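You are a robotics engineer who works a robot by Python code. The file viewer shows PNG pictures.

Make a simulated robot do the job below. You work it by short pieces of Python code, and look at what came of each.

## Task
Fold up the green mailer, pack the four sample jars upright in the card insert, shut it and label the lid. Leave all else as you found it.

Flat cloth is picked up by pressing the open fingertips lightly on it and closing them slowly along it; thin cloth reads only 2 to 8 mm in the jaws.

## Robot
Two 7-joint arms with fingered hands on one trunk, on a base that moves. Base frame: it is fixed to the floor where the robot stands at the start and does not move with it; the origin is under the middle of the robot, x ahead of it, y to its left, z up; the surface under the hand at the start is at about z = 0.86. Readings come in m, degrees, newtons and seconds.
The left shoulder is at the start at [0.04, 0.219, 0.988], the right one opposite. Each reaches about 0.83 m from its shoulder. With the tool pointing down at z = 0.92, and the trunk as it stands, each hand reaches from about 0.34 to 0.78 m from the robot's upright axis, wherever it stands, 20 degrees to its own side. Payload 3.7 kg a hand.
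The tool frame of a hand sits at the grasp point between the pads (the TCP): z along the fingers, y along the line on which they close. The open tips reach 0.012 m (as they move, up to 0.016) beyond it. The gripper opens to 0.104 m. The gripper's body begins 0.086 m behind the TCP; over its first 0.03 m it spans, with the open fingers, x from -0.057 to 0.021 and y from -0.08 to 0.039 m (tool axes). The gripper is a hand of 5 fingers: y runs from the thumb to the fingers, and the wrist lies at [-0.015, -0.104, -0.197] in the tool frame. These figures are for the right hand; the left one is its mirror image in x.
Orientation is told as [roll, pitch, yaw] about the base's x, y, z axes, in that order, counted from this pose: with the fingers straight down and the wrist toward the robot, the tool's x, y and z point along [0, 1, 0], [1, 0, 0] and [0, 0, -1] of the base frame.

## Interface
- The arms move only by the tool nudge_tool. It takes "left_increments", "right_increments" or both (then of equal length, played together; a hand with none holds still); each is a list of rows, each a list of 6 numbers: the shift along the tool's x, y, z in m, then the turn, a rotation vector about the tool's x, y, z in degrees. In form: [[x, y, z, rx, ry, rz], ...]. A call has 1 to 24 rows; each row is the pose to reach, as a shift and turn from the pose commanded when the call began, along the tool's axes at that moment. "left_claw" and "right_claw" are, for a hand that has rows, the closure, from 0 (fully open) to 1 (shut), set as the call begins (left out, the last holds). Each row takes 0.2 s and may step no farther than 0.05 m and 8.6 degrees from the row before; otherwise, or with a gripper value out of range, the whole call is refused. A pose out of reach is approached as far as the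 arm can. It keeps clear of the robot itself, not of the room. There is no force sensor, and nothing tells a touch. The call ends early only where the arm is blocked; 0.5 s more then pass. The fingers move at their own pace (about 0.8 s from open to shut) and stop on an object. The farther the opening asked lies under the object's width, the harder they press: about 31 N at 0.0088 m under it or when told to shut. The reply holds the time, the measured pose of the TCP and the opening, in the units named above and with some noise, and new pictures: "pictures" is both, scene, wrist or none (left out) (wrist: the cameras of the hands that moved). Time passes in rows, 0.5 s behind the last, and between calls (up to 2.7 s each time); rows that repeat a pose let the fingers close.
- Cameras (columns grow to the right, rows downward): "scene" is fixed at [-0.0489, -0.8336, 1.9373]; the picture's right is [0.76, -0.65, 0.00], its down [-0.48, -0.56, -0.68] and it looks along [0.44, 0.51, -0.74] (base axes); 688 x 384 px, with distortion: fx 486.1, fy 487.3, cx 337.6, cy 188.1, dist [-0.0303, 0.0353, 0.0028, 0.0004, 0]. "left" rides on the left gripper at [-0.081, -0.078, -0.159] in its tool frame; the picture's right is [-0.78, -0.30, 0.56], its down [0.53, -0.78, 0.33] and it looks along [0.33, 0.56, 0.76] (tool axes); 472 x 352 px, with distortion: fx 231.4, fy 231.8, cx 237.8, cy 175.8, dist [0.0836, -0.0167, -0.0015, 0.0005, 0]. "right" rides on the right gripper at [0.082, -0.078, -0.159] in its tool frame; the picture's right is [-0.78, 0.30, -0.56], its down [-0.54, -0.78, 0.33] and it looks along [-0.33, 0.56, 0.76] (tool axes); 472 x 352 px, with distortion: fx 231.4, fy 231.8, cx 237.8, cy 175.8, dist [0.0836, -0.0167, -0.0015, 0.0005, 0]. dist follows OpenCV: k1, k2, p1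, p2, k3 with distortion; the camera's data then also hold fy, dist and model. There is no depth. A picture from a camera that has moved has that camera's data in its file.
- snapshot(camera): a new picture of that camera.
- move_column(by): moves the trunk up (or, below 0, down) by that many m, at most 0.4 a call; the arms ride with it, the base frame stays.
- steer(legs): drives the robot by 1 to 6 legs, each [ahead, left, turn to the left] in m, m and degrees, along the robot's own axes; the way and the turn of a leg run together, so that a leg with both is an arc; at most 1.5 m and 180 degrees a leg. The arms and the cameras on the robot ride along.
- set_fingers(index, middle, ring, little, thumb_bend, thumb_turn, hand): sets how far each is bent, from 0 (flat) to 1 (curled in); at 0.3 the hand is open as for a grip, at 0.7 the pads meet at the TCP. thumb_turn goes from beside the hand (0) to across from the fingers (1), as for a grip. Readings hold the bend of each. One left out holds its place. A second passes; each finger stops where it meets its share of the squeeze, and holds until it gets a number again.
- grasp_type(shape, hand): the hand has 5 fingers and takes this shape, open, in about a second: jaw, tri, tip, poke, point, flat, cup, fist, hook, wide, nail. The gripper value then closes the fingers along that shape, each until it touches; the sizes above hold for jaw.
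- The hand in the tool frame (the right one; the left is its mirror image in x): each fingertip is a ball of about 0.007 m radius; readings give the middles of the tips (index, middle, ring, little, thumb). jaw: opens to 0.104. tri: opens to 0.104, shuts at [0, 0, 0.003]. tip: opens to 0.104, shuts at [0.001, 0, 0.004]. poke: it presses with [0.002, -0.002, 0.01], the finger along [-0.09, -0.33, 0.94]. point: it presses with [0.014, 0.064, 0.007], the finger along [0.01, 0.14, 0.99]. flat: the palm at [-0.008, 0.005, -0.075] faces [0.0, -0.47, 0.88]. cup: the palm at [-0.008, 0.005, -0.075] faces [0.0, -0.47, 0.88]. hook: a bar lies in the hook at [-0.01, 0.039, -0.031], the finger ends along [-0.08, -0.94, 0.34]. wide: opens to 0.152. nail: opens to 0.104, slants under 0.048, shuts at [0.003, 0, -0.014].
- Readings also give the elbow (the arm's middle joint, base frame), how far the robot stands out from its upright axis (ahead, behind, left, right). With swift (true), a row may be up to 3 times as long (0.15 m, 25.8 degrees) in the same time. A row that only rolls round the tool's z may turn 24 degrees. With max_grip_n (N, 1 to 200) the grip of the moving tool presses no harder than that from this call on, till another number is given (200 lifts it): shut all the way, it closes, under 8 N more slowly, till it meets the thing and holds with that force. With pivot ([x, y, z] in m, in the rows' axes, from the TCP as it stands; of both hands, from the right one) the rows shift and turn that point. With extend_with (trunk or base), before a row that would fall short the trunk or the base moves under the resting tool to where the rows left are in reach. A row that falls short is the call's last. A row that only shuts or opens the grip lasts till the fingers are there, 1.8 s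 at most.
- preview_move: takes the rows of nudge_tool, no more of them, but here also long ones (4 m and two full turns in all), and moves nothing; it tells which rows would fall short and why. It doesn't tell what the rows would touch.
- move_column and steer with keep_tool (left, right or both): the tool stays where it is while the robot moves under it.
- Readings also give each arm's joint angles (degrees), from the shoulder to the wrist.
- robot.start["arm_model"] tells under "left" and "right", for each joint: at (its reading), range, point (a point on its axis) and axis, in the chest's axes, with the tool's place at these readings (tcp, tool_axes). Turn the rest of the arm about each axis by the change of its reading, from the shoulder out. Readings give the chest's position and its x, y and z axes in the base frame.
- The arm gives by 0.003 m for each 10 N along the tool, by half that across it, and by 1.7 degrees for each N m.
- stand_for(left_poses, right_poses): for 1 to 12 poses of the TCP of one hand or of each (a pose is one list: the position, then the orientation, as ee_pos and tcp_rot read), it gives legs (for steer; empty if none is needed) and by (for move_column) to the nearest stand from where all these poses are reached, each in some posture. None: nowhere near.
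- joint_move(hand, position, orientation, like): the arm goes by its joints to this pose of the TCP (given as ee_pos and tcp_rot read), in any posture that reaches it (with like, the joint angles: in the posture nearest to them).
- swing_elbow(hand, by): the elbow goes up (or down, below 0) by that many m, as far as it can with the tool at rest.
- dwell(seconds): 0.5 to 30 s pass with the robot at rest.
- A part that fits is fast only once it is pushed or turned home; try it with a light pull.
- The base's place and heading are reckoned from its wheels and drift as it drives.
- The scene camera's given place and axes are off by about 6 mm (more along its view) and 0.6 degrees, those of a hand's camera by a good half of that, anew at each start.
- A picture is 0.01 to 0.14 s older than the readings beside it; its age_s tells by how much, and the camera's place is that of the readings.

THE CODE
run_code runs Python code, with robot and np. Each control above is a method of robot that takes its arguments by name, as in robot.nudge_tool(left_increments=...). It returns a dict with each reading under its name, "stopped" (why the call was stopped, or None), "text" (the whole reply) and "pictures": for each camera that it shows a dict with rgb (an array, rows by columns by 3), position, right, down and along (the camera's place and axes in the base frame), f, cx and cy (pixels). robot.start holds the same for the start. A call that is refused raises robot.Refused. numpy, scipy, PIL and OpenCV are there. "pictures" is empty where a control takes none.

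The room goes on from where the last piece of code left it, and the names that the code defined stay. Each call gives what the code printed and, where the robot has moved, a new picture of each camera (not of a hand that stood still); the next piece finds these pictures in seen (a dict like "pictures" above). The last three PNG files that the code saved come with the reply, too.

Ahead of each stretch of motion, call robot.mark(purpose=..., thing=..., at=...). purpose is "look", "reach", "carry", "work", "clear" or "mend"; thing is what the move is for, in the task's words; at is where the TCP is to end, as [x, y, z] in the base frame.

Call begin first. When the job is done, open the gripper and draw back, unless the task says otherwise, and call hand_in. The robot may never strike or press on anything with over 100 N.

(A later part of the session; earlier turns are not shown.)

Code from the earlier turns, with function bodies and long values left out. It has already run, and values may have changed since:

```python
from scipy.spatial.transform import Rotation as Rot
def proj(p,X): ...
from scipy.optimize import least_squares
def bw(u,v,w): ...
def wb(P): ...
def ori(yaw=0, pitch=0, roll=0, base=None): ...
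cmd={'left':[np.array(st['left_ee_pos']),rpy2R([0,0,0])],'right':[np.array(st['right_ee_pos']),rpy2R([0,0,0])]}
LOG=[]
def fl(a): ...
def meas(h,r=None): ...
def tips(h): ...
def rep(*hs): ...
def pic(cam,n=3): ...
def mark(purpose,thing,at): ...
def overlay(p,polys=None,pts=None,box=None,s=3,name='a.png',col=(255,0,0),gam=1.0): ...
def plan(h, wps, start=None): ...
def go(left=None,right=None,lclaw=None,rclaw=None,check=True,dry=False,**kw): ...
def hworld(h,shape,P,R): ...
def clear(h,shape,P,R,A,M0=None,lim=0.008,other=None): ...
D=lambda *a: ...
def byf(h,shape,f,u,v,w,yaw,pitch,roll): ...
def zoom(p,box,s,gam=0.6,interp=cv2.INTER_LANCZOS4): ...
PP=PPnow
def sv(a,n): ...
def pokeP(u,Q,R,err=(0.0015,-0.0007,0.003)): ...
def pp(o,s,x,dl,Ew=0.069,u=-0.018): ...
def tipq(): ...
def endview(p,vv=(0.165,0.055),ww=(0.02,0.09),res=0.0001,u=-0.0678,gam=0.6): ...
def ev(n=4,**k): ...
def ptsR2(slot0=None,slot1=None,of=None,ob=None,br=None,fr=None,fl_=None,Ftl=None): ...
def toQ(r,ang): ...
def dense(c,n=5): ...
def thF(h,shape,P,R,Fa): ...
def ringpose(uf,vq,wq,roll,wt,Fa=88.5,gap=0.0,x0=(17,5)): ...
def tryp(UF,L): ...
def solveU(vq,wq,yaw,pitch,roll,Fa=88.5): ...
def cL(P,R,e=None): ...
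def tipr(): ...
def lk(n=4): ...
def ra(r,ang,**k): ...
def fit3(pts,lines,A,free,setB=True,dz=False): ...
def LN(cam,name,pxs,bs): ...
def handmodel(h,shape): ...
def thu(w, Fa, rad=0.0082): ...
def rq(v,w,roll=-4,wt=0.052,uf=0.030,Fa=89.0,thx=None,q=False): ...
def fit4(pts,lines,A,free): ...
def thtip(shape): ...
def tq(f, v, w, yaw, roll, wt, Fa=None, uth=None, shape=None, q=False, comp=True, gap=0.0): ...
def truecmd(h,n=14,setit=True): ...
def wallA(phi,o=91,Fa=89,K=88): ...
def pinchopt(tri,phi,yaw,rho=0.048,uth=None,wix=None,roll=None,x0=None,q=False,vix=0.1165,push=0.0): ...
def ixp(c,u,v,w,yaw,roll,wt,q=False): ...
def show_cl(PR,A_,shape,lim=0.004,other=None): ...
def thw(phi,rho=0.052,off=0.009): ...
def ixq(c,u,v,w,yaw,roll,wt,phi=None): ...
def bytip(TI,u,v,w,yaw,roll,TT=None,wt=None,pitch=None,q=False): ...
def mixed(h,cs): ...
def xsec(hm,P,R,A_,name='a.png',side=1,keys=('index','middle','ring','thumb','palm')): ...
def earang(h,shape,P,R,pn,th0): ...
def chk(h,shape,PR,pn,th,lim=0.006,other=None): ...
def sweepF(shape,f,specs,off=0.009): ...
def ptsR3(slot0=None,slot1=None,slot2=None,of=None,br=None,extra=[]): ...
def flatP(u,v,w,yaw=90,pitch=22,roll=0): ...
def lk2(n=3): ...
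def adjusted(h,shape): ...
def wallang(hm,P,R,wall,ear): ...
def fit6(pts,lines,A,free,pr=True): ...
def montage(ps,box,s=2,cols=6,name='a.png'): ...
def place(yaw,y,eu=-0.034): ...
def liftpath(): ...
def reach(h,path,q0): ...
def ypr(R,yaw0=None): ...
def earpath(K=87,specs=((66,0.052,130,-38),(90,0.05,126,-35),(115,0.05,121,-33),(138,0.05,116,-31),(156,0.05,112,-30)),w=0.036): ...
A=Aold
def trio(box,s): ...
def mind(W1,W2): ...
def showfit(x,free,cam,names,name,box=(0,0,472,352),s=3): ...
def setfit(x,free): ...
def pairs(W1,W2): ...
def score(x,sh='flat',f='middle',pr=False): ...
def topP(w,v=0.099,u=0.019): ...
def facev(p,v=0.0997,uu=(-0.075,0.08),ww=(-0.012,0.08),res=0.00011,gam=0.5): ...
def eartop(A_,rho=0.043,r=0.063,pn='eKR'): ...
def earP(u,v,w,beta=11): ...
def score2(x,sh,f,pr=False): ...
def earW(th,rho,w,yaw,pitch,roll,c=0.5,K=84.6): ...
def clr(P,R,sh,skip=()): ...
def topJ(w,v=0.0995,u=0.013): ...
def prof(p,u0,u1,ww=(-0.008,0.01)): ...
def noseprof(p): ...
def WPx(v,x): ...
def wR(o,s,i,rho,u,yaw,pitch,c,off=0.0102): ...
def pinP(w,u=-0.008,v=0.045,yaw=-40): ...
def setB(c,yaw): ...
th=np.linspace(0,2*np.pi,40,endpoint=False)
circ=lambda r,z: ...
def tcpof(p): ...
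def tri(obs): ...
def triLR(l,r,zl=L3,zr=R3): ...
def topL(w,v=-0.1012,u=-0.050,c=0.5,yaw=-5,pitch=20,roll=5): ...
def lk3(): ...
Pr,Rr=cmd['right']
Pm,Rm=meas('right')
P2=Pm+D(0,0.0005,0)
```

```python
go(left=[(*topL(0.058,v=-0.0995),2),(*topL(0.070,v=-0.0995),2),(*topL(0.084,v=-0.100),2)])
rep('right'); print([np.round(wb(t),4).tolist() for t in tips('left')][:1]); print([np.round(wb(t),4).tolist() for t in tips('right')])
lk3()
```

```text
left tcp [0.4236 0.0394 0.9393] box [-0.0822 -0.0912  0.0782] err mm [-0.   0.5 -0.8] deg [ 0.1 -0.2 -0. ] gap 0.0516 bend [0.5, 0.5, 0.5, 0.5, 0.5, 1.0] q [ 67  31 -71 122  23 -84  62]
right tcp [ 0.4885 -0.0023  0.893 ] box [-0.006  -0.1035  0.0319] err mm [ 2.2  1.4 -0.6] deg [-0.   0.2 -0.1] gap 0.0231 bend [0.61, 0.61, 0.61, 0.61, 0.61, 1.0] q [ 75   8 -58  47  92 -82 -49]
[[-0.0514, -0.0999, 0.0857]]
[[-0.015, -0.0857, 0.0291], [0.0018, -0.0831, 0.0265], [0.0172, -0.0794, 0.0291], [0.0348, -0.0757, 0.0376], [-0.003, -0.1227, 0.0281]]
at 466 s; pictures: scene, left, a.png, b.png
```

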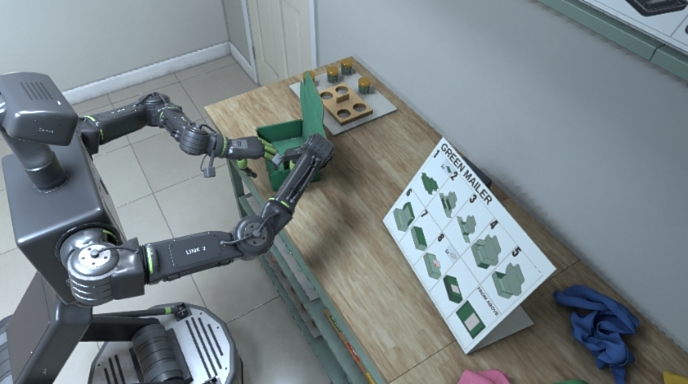

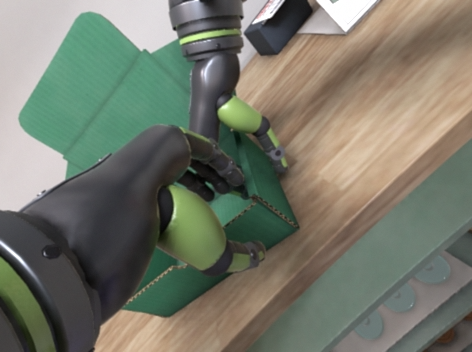

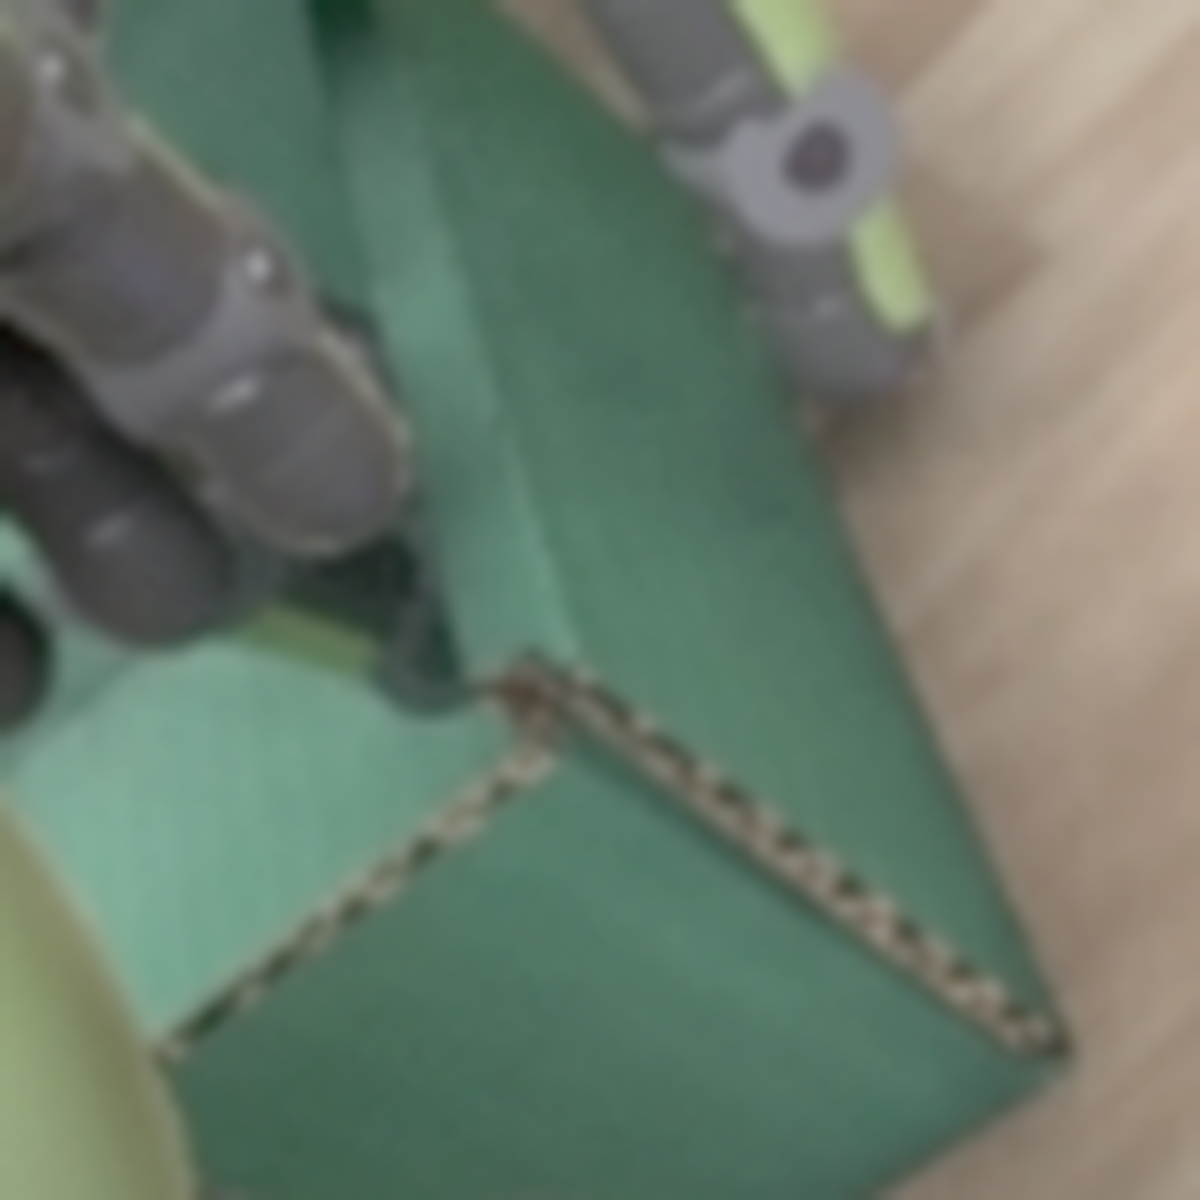

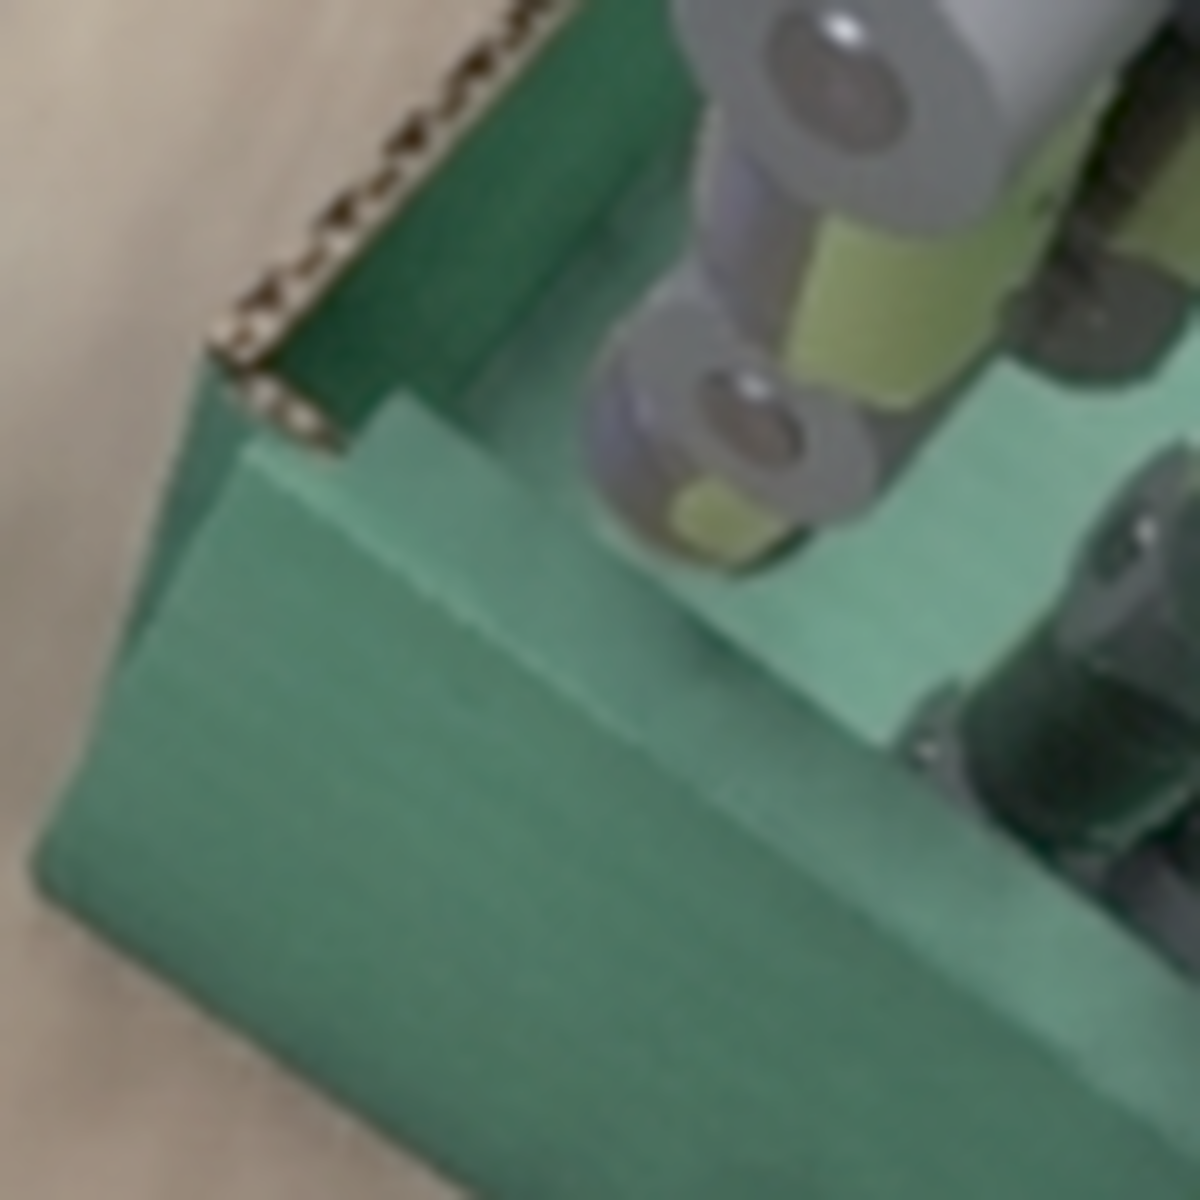

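```python
A.update(oR=90,sR=88,iR=92)
c_ins=np.array([0.85,0.19,0.88]); c_j=np.array([0.92,0.31,0.9])
o=[]
for i,p in enumerate(LOG):
    if p['cam']=='scene' or p['clock']<330: continue
    d=c_ins-np.array(p['position'])
    if d@np.array(p['along'])<0.1: continue
    q=np.ravel(proj(p,c_ins)); q2=np.ravel(proj(p,c_j))
    if 20<q[0]<452 and 20<q[1]<332: o.append((i,p['cam'],round(p['clock']),np.round(p['position'],2).tolist(),np.round(q).astype(int).tolist(),np.round(q2).astype(int).tolist()))
for x_ in o: print(x_)
sv(zoom(pic('scene',6),(280,45,410,145),9,0.7),'c.png')
```

```text
(433, 'left', 330, [0.46, -0.03, 1.02], [203, 217], [182, 251])
(434, 'right', 330, [0.32, -0.22, 0.94], [303, 164], [315, 149])
(436, 'left', 333, [0.52, 0.06, 1.1], [70, 237], [-26, 294])
(437, 'right', 333, [0.32, -0.22, 0.94], [300, 164], [312, 149])
(439, 'left', 337, [0.56, -0.03, 1.12], [144, 53], [78, 15])
(440, 'right', 337, [0.32, -0.22, 0.94], [300, 164], [312, 149])
(442, 'left', 343, [0.56, -0.05, 1.09], [157, 85], [105, 62])
(443, 'right', 343, [0.32, -0.22, 0.94], [299, 165], [311, 150])
(445, 'left', 343, [0.56, -0.05, 1.09], [157, 85], [105, 62])
(446, 'right', 343, [0.32, -0.22, 0.94], [299, 165], [311, 150])
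(448, 'left', 345, [0.55, 0.02, 1.12], [74, 139], [-23, 148])
(449, 'right', 345, [0.32, -0.22, 0.94], [299, 165], [311, 150])
(451, 'left', 349, [0.56, -0.03, 1.12], [146, 38], [77, -6])
(452, 'right', 349, [0.32, -0.22, 0.94], [300, 165], [312, 150])
(454, 'left', 354, [0.56, -0.03, 1.12], [144, 36], [75, -8])
(455, 'right', 354, [0.32, -0.22, 0.94], [300, 165], [312, 150])
(457, 'left', 354, [0.56, -0.03, 1.12], [144, 36], [75, -8])
(458, 'right', 354, [0.32, -0.22, 0.94], [300, 165], [312, 150])
(460, 'left', 360, [0.51, -0.04, 1.08], [152, 103], [100, 91])
(461, 'right', 360, [0.32, -0.22, 0.94], [300, 165], [312, 150])
(463, 'left', 362, [0.49, -0.04, 1.07], [158, 115], [110, 105])
(464, 'right', 362, [0.32, -0.22, 0.94], [300, 165], [312, 150])
(466, 'left', 363, [0.49, -0.04, 1.07], [158, 115], [110, 105])
(467, 'right', 363, [0.32, -0.22, 0.94], [300, 165], [312, 150])
(469, 'left', 365, [0.49, -0.04, 1.07], [156, 114], [108, 105])
(470, 'right', 365, [0.32, -0.22, 0.94], [300, 165], [312, 150])
(472, 'left', 368, [0.54, -0.06, 1.05], [145, 89], [93, 77])
(473, 'right', 368, [0.32, -0.22, 0.94], [299, 164], [311, 149])
(475, 'left', 368, [0.54, -0.06, 1.05], [145, 89], [93, 77])
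(476, 'left', 370, [0.54, -0.05, 1.05], [143, 90], [91, 78])
(477, 'right', 370, [0.32, -0.22, 0.94], [298, 164], [310, 149])
(479, 'right', 370, [0.32, -0.22, 0.94], [298, 164], [310, 149])
(480, 'left', 370, [0.54, -0.05, 1.05], [143, 90], [91, 78])
(482, 'left', 374, [0.54, -0.05, 1.05], [145, 89], [93, 77])
(483, 'right', 374, [0.34, -0.12, 1.07], [282, 91], [294, 57])
(485, 'left', 380, [0.54, -0.05, 1.05], [145, 89], [94, 77])
(486, 'right', 380, [0.3, -0.23, 1.03], [255, 90], [253, 66])
(488, 'left', 382, [0.54, -0.05, 1.05], [145, 89], [94, 77])
(489, 'right', 382, [0.37, -0.27, 0.97], [272, 89], [274, 70])
(491, 'left', 383, [0.54, -0.06, 1.05], [145, 86], [93, 74])
(492, 'right', 383, [0.38, -0.28, 0.97], [278, 93], [279, 75])
(494, 'left', 383, [0.54, -0.06, 1.05], [145, 86], [93, 74])
(495, 'right', 383, [0.38, -0.28, 0.97], [278, 93], [279, 75])
(497, 'left', 385, [0.59, -0.07, 1.05], [186, 74], [144, 47])
(498, 'right', 385, [0.38, -0.28, 0.97], [279, 91], [281, 72])
(500, 'left', 385, [0.59, -0.07, 1.05], [186, 74], [144, 47])
(501, 'right', 385, [0.38, -0.28, 0.97], [279, 91], [281, 72])
(502, 'left', 386, [0.59, -0.07, 1.04], [185, 72], [144, 46])
(503, 'right', 386, [0.34, -0.28, 1.04], [279, 113], [285, 93])
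(506, 'left', 390, [0.48, 0.0, 1.05], [231, 22], [179, 6])
(507, 'right', 390, [0.31, -0.22, 1.03], [281, 216], [294, 200])
(509, 'left', 391, [0.45, -0.0, 1.03], [219, 57], [173, 51])
(510, 'right', 391, [0.31, -0.22, 1.03], [281, 215], [295, 199])
(512, 'left', 393, [0.46, -0.0, 1.05], [222, 71], [177, 63])
(513, 'right', 393, [0.31, -0.22, 1.03], [281, 215], [294, 199])
(515, 'left', 396, [0.46, -0.0, 1.05], [223, 71], [177, 63])
(516, 'right', 396, [0.27, -0.2, 0.97], [299, 111], [296, 89])
(518, 'left', 398, [0.46, -0.0, 1.05], [223, 70], [177, 63])
(519, 'right', 398, [0.23, -0.17, 0.97], [291, 104], [285, 80])
(521, 'left', 399, [0.46, -0.0, 1.04], [222, 68], [177, 61])
(522, 'right', 399, [0.23, -0.17, 0.97], [292, 102], [287, 78])
(524, 'left', 400, [0.46, -0.0, 1.04], [223, 67], [177, 60])
(525, 'right', 400, [0.23, -0.17, 0.97], [292, 102], [287, 78])
(527, 'left', 400, [0.46, -0.0, 1.04], [223, 67], [177, 60])
(528, 'right', 400, [0.23, -0.17, 0.97], [292, 102], [287, 78])
(529, 'left', 402, [0.46, -0.0, 1.04], [223, 68], [178, 61])
(530, 'right', 402, [0.24, -0.17, 1.01], [286, 110], [281, 85])
(531, 'left', 404, [0.46, -0.0, 1.04], [222, 68], [176, 61])
(532, 'right', 404, [0.37, -0.05, 1.06], [320, 136], [334, 100])
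(533, 'right', 404, [0.37, -0.05, 1.06], [320, 136], [334, 100])
(534, 'left', 405, [0.46, -0.0, 1.04], [222, 68], [176, 61])
(535, 'right', 405, [0.37, -0.05, 1.03], [325, 135], [338, 98])
(536, 'left', 406, [0.46, -0.0, 1.04], [222, 68], [177, 61])
(537, 'right', 406, [0.37, -0.06, 1.02], [324, 133], [335, 97])
(538, 'left', 409, [0.46, -0.0, 1.04], [223, 67], [177, 60])
(539, 'right', 409, [0.24, -0.18, 1.0], [312, 100], [302, 78])
(541, 'left', 409, [0.46, -0.0, 1.04], [223, 67], [177, 60])
(542, 'right', 409, [0.24, -0.18, 1.0], [312, 100], [302, 78])
(543, 'left', 410, [0.46, -0.0, 1.04], [222, 67], [176, 60])
(544, 'right', 410, [0.24, -0.17, 0.97], [303, 100], [296, 77])
(546, 'left', 414, [0.46, -0.0, 1.04], [221, 67], [175, 60])
(547, 'right', 414, [0.27, -0.18, 1.05], [271, 154], [283, 133])
(549, 'left', 417, [0.46, -0.0, 1.04], [221, 67], [175, 59])
(550, 'right', 417, [0.32, -0.08, 1.0], [313, 154], [328, 126])
(552, 'left', 418, [0.46, -0.0, 1.04], [221, 67], [175, 59])
(553, 'right', 418, [0.29, -0.14, 1.01], [331, 150], [345, 125])
(555, 'left', 421, [0.46, -0.0, 1.04], [221, 67], [176, 60])
(556, 'right', 421, [0.29, -0.15, 1.01], [332, 147], [345, 122])
(558, 'left', 424, [0.46, -0.0, 1.04], [221, 67], [175, 59])
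(559, 'right', 424, [0.37, 0.03, 0.98], [204, 197], [190, 161])
(561, 'right', 424, [0.37, 0.03, 0.98], [204, 197], [190, 161])
(562, 'right', 425, [0.37, 0.03, 0.96], [205, 195], [190, 161])
(564, 'right', 426, [0.37, 0.03, 0.96], [207, 195], [191, 161])
(566, 'right', 428, [0.36, 0.02, 0.96], [206, 194], [191, 160])
(568, 'right', 432, [0.37, 0.02, 0.98], [203, 195], [189, 161])
(570, 'left', 436, [0.46, -0.01, 1.11], [234, 98], [191, 88])
(571, 'right', 436, [0.25, -0.14, 1.06], [266, 144], [273, 118])
(573, 'right', 436, [0.25, -0.14, 1.06], [266, 144], [273, 118])
(574, 'left', 436, [0.46, -0.01, 1.11], [234, 98], [191, 88])
(575, 'right', 436, [0.25, -0.14, 1.06], [266, 144], [273, 118])
(578, 'right', 442, [0.1, -0.25, 0.81], [225, 159], [213, 148])
(581, 'right', 445, [0.18, -0.2, 1.03], [251, 150], [245, 129])
(584, 'right', 445, [0.18, -0.2, 1.03], [251, 150], [245, 129])
(587, 'right', 447, [0.28, -0.09, 1.08], [302, 111], [300, 77])
(589, 'right', 447, [0.28, -0.09, 1.08], [302, 111], [300, 77])
(591, 'right', 449, [0.3, -0.07, 1.07], [337, 81], [339, 40])
(594, 'right', 452, [0.3, -0.07, 1.05], [358, 71], [363, 28])
(598, 'right', 453, [0.3, -0.08, 1.05], [365, 70], [369, 27])
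(601, 'right', 453, [0.3, -0.08, 1.05], [365, 70], [369, 27])
(603, 'left', 456, [0.41, 0.18, 1.02], [62, 254], [-21, 338])
(604, 'right', 456, [0.41, -0.07, 1.06], [422, 160], [437, 116])
(606, 'left', 458, [0.27, 0.02, 1.06], [152, 202], [115, 224])
(607, 'right', 458, [0.41, -0.07, 1.06], [423, 161], [438, 117])
(609, 'left', 460, [0.26, 0.02, 1.04], [148, 201], [111, 224])
(610, 'right', 460, [0.41, -0.07, 1.06], [422, 159], [437, 115])
(612, 'left', 462, [0.26, 0.02, 1.04], [149, 204], [112, 226])
(613, 'right', 462, [0.41, -0.06, 1.06], [424, 159], [439, 114])
(615, 'left', 464, [0.26, 0.02, 1.04], [149, 204], [112, 226])
(616, 'right', 464, [0.41, -0.06, 1.06], [425, 157], [441, 113])
(618, 'left', 466, [0.27, 0.02, 1.05], [150, 201], [113, 224])
(619, 'right', 466, [0.41, -0.06, 1.06], [425, 157], [441, 112])
at 466 s; pictures: c.png
```

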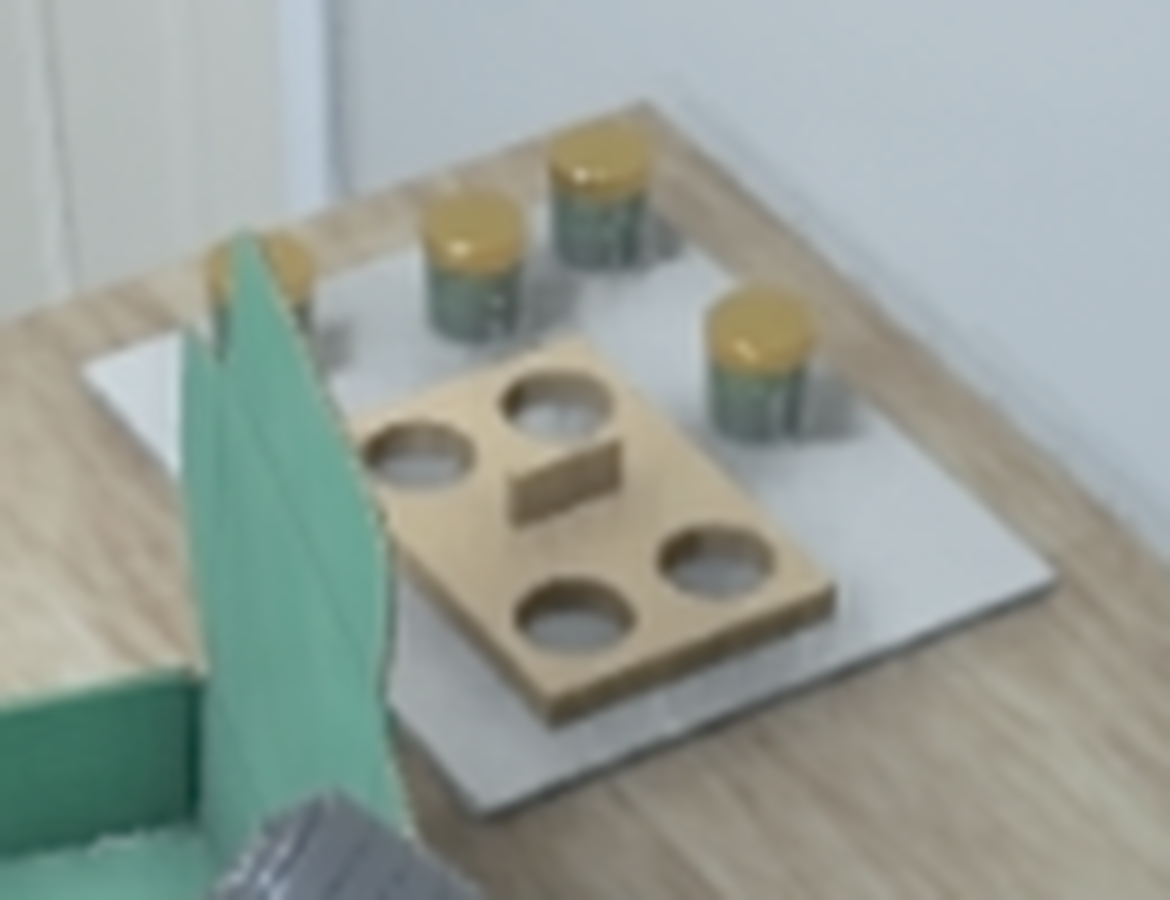

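```python
sv(zoom(LOG[460],(40,20,240,170),7,0.8),'a.png'); sv(zoom(LOG[497],(90,0,290,150),7,0.8),'b.png'); sv(zoom(LOG[570],(120,20,320,170),7,0.8),'c.png')
```

```text
at 466 s; pictures: a.png, b.png, c.png
```

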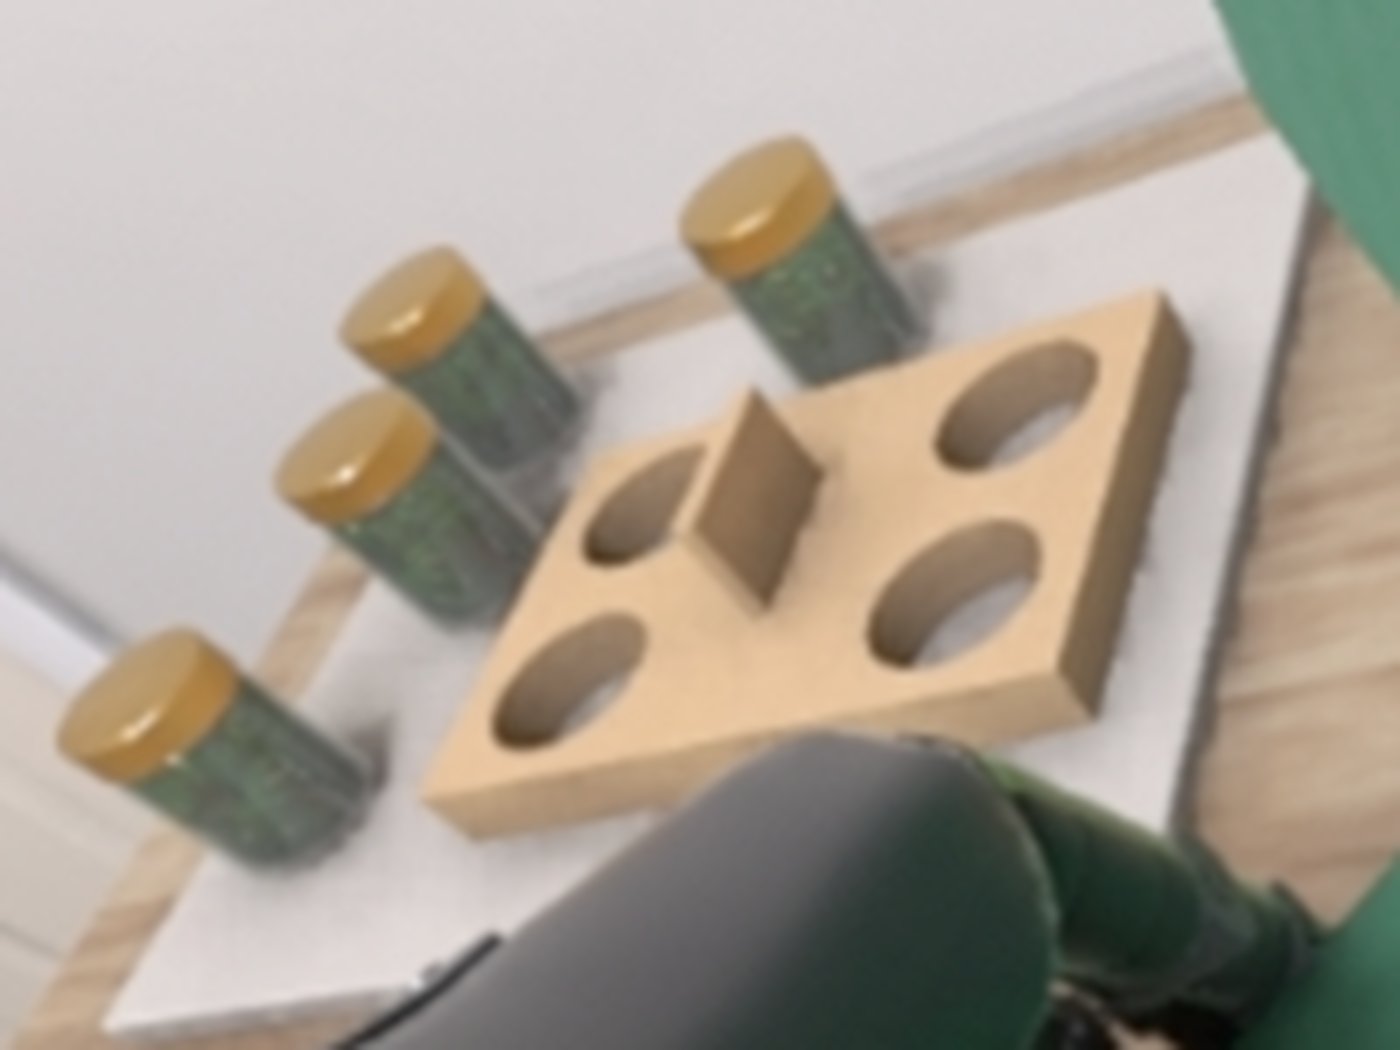

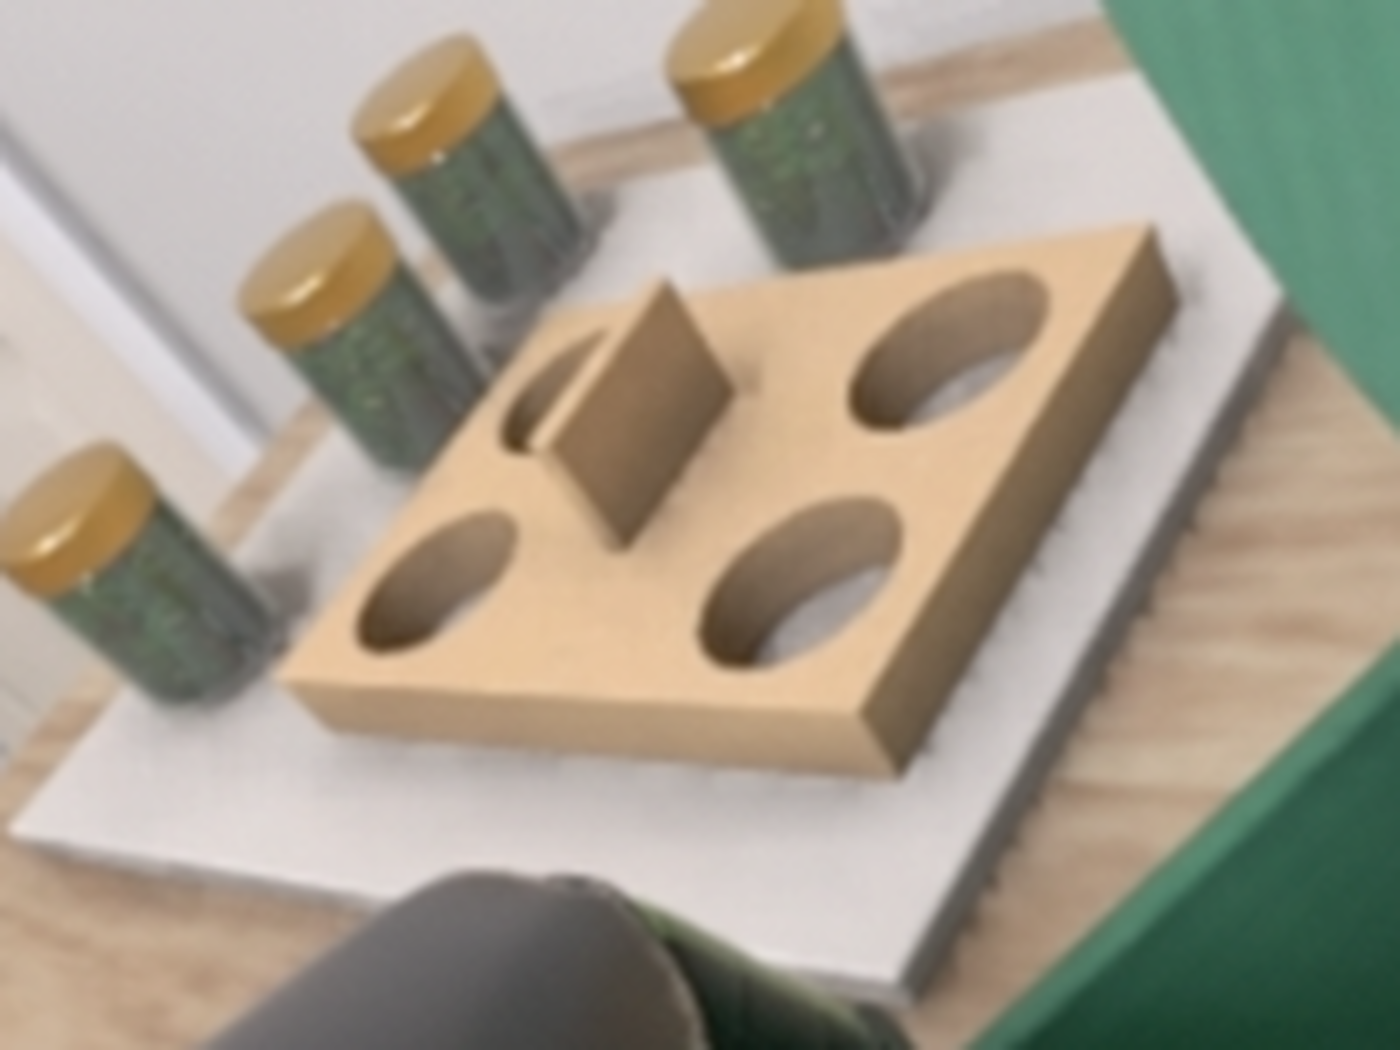

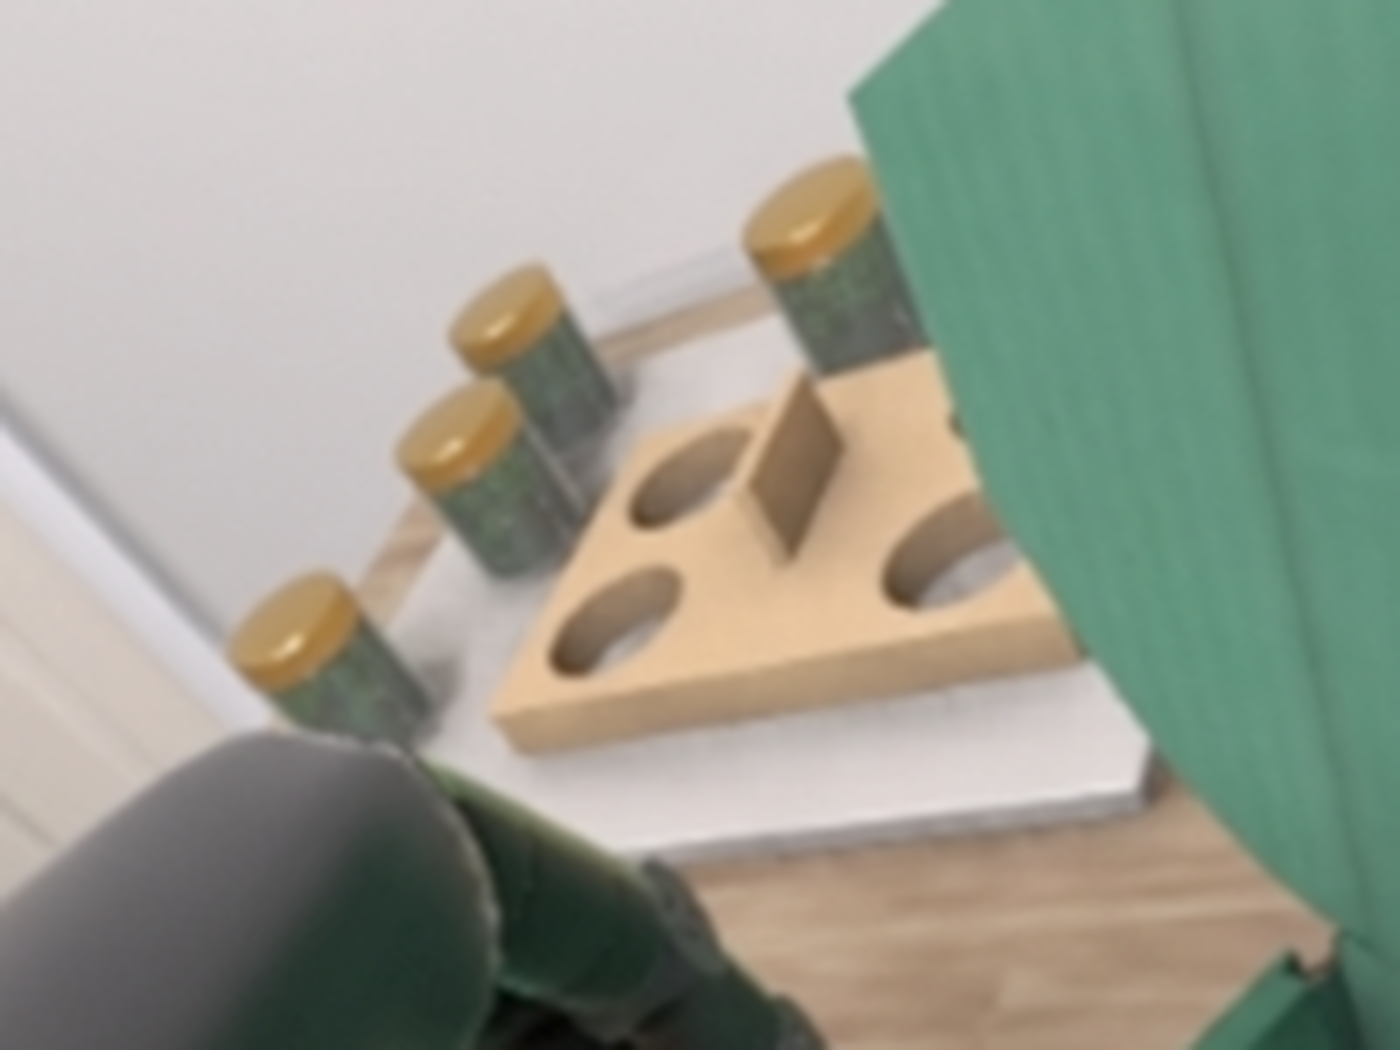

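```python
def uz(px,box,s): return np.array([(px[0]+0.5)/s-0.5+box[0],(px[1]+0.5)/s-0.5+box[1]])
SC=pic('scene',6)
V=[(LOG[460],(40,20),7,dict(tNL=(422,798),tNR=(1057,668),tFR=(1160,288),tFL=(595,455),bNR=(1095,718),bFR=(1192,350),bNL=(472,838),hNL=(570,680),hNR=(955,594),hFR=(1018,405),TtN=(692,530),TtF=(755,388),TbF=(824,470),TbN=(768,608),J1=(125,690),J2=(345,440),J3=(398,293),J4=(748,190))),
(LOG[497],(90,0),7,dict(tNL=(282,678),tNR=(860,710),tFR=(1153,225),tFL=(552,315),bNR=(900,777),bFR=(1183,300),bNL=(332,732),hNL=(437,582),hNR=(802,583),hFR=(950,351),TtN=(545,452),TtF=(666,280),TbF=(736,390),TbN=(622,550),J1=(62,500),J2=(308,255),J3=(418,88),J4=(745,30))),
(LOG[570],(120,20),7,dict(tNL=(492,713),tFL=(640,440),bNL=(522,754),TtN=(748,490),TtF=(806,375),TbF=(846,443),TbN=(793,557),hNL=(616,620),hFL=(695,478),J1=(287,617),J2=(452,420),J3=(498,303),J4=(808,203))),
(SC,(280,45),9,dict(tNR=(552,692),tFR=(835,582),tFL=(575,338),bNR=(555,725),hNR=(575,615),hFR=(717,561),hNL=(418,455),hFL=(556,403),TtN=(512,478),TtF=(622,438),TbN=(514,526),TbF=(622,490),J1=(260,262),J2=(473,218),J3=(600,150),J4=(760,315)))]
names=['x','y','zb','yaw','a','b','t','hu','hv','tl','th','zj']
def inspts(x):
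    cx,cy,zb,yaw,a,b,t,hu,hv,tl,th,zj=x[:12]; Rz=Rot.from_euler('z',yaw,degrees=True).as_matrix(); f=lambda u,v,w:np.array([cx,cy,zb])+Rz@np.array([u,v,w]); o={}
    for n,su in(('N',-1),('F',1)):
        for m,sv_ in(('L',1),('R',-1)):
            o['t'+n+m]=f(su*b,sv_*a,t);o['b'+n+m]=f(su*b,sv_*a,0);o['h'+n+m]=f(su*hu,sv_*hv,t)
        o['Tt'+n]=f(su*tl,-0.0015,t+th);o['Tb'+n]=f(su*tl,-0.0015,t)
    for j in range(4): o['J%d'%(j+1)]=np.array([x[12+2*j],x[13+2*j],zb+zj])
    return o
def rs(x):
    o=inspts(x);r=[]
    for k,(p,bx,s,dd) in enumerate(V):
        off=x[20+2*k:22+2*k]
        for n,px in dd.items(): r+=list(np.ravel(proj(p,o[n]))+off-uz(px,bx,s))
        r+=list(off/ (1.5 if k<3 else 4))
    r.append((x[2]-0.865)/0.001)
    return np.array(r)
x0=[0.85,0.18,0.865,-9.5,0.0925,0.06,0.022,0.03,0.06,0.025,0.025,0.053,0.833,0.348,0.913,0.312,0.983,0.317,0.955,0.188]+[0]*8
s_=least_squares(rs,x0,x_scale=[.001]*3+[.3]+[.001]*16+[.3]*8,loss='soft_l1'); XI=s_.x
print(dict(zip(names,np.round(XI[:12],4)))); print(np.round(XI[12:20].reshape(4,2),4)); print(np.round(XI[20:],1),np.round(np.sqrt(np.mean(s_.fun**2)),2))
o=inspts(XI)
def circ3(c,r): return np.c_[c[0]+r*np.cos(th),c[1]+r*np.sin(th),np.full(len(th),c[2])]
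for k,nm in [(1,'a.png'),(0,'b.png')]:
    p,bx,s,dd=V[k]; p2=dict(p); p2['cx']=p['cx']+XI[20+2*k]; p2['cy']=p['cy']+XI[21+2*k]
    po={n:circ3(o[n],0.021) for n in o if n[0]=='h'}; po.update({n:circ3(o[n],0.02) for n in o if n[0]=='J'}); po.update({n+'b':circ3(o[n]-[0,0,XI[11]],0.019) for n in o if n[0]=='J'})
    po['top']=np.array([o[n] for n in('tNL','tNR','tFR','tFL')])
    overlay(p2,po,box=(bx[0],bx[1],bx[0]+200,bx[1]+150),s=7,name=nm)
```

```text
{'x': np.float64(0.8589), 'y': np.float64(0.1878), 'zb': np.float64(0.8657), 'yaw': np.float64(-9.4953), 'a': np.float64(0.0936), 'b': np.float64(0.0641), 't': np.float64(0.0172), 'hu': np.float64(0.0326), 'hv': np.float64(0.0588), 'tl': np.float64(0.0249), 'th': np.float64(0.0258), 'zj': np.float64(0.0499)}
[[0.8442 0.3587]
 [0.9284 0.3226]
 [1.0022 0.3287]
 [0.9675 0.1951]]
[ 0.  -1.1 -1.4 -0.5  1.1 -1.9 -2.1  1.2] 0.43
at 466 s; pictures: a.png, b.png
```

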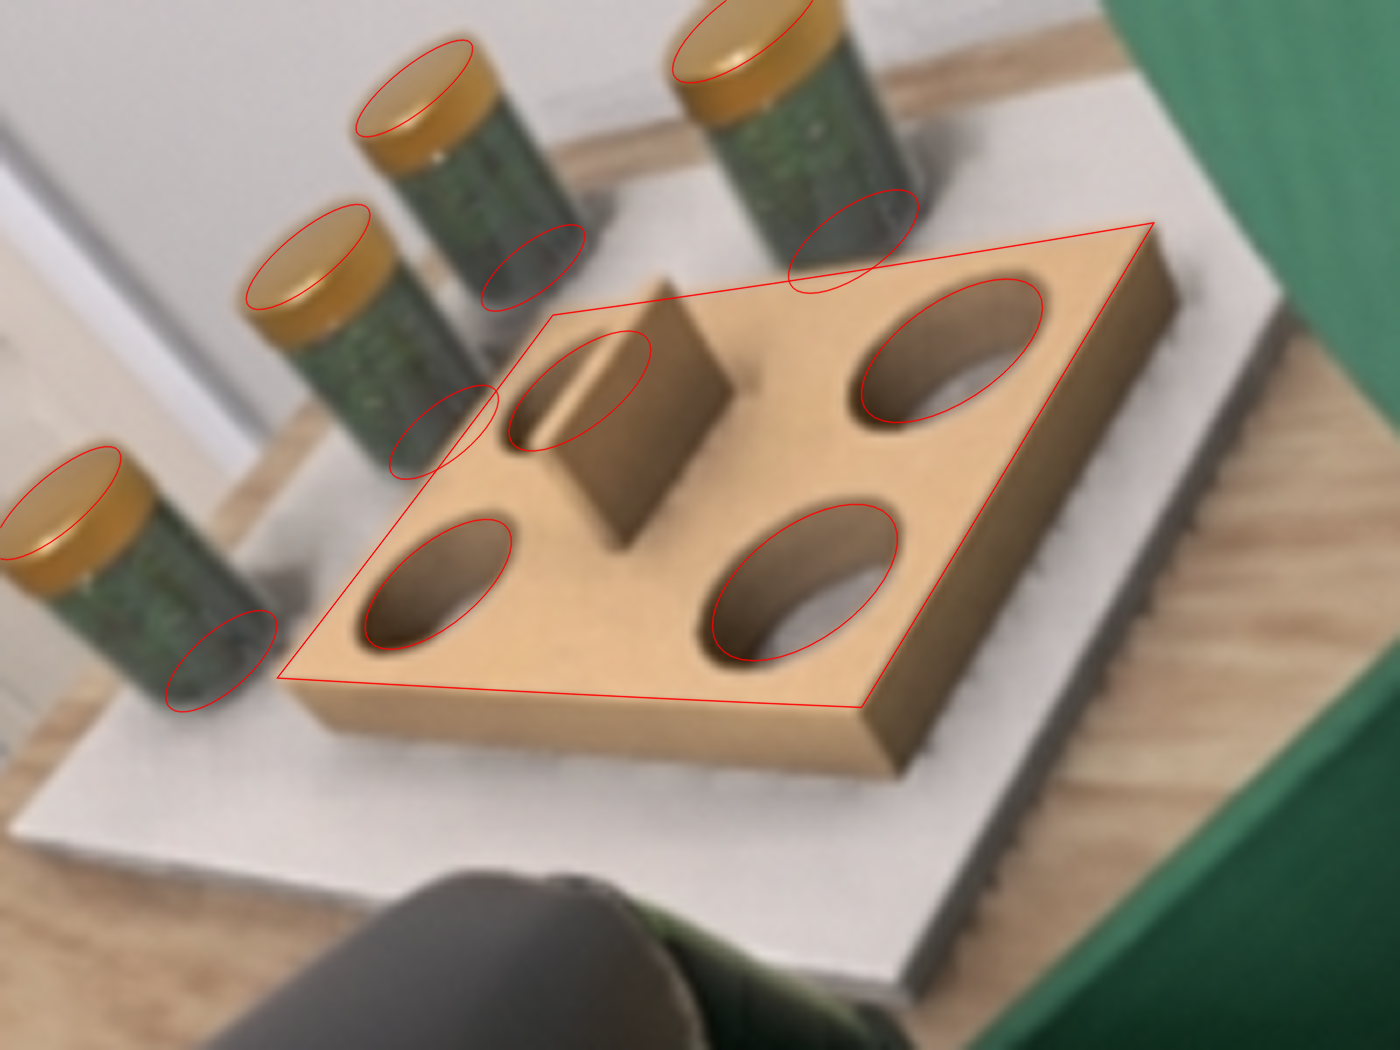

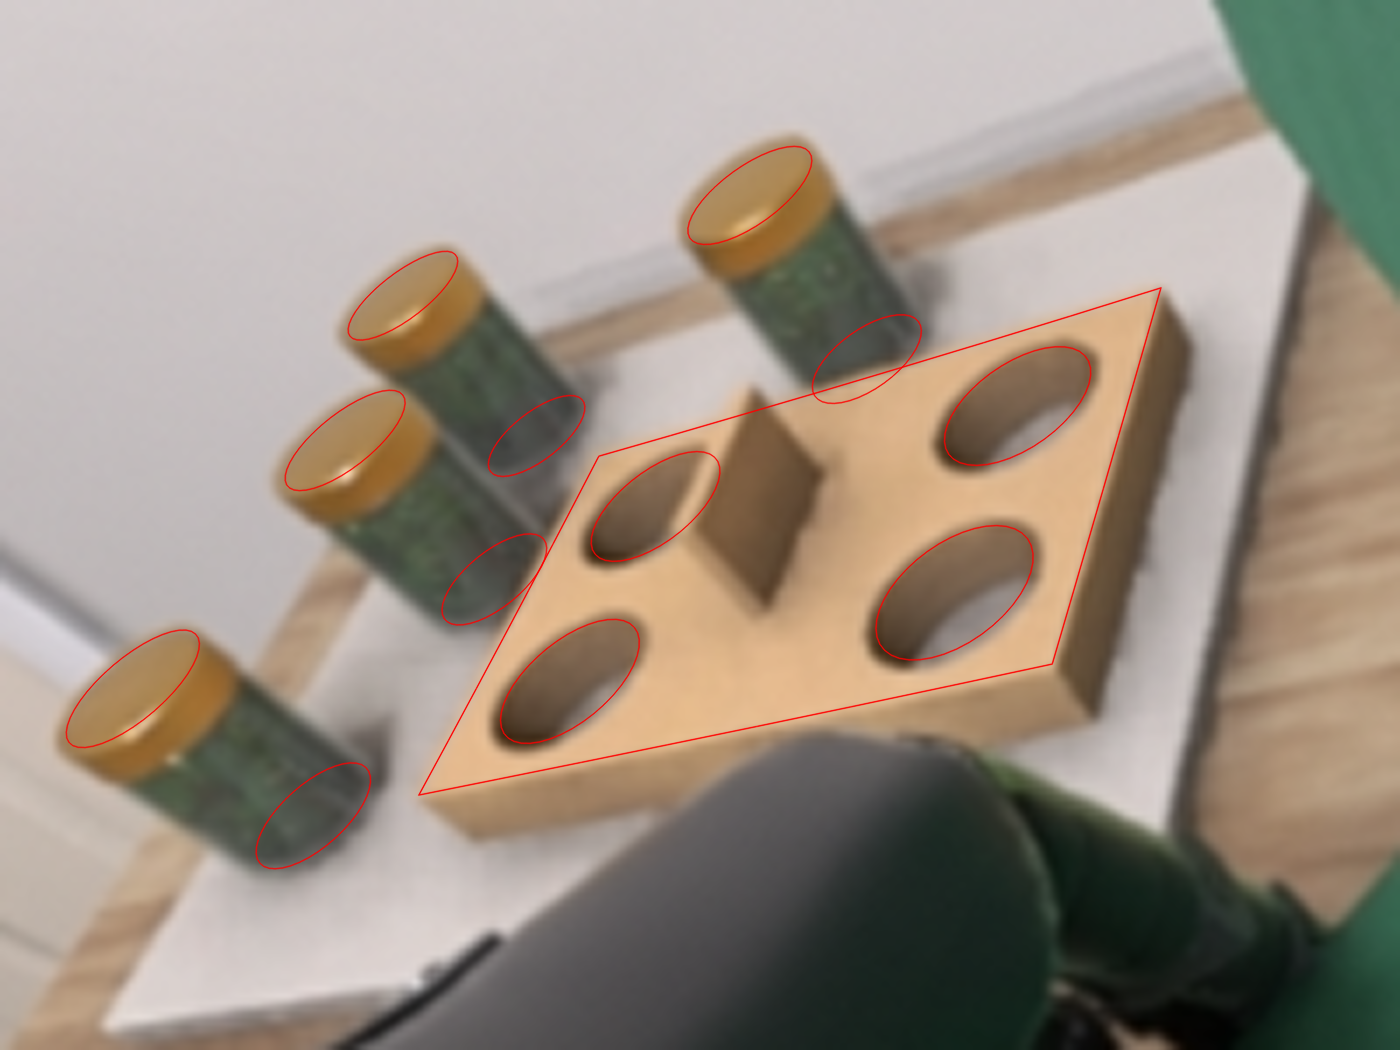

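```python
WL=[(bw(-0.092,-0.065,0.105),ori(-14,19,3),2),(bw(-0.075,0.0,0.118),ori(-32,15,0),3),(bw(-0.045,0.075,0.112),ori(-48,10,0),3)]
WR=[(bw(-0.007,-0.1045,0.058),ori(98,0,6),2),(bw(-0.009,-0.106,0.105),ori(94,3,0),3),(bw(-0.05,-0.175,0.135),ori(78,10,0),3)]
pl=plan('left',WL);pr=plan('right',WR)
for (P,R),(P2,R2) in zip(pl,pr):
    print(clear('left',0.5,P,R,A,lim=0.008)[:3],clear('right',0.6,P2,R2,A,lim=0.008)[:3],round(mind(hworld('left',0.5,P,R),hworld('right',0.6,P2,R2))*1000))
mark('clear','right side wall of the mailer',WR[-1][0])
go(left=WL,right=WR,rclaw=0.6)
lk2(4)
```

```text
[] [] 22
[] [] 27
[] [] 26
[] [] 29
[] [] 39
[] [] 76
[] [] 121
[] [] 170
left tcp [0.5263 0.1774 0.9732] box [-0.0432  0.0764  0.1121] err mm [1.8 1.4 0.1] deg [-0.1 -0.2 -0.1] gap 0.0516 bend [0.5, 0.5, 0.5, 0.5, 0.5, 1.0] q [ 76  46 -60  80 102 -66 -35]
right tcp [ 0.4191 -0.0502  0.9954] box [-0.0505 -0.1751  0.1343] err mm [-0.5 -0.1 -0.7] deg [ 0.3 -0.1  0.1] gap 0.0403 bend [0.54, 0.54, 0.55, 0.54, 0.55, 1.0] q [ 71  35 -53  99  84 -70  -9]
at 469 s; pictures: scene, right, left, a.png, b.png, c.png
```

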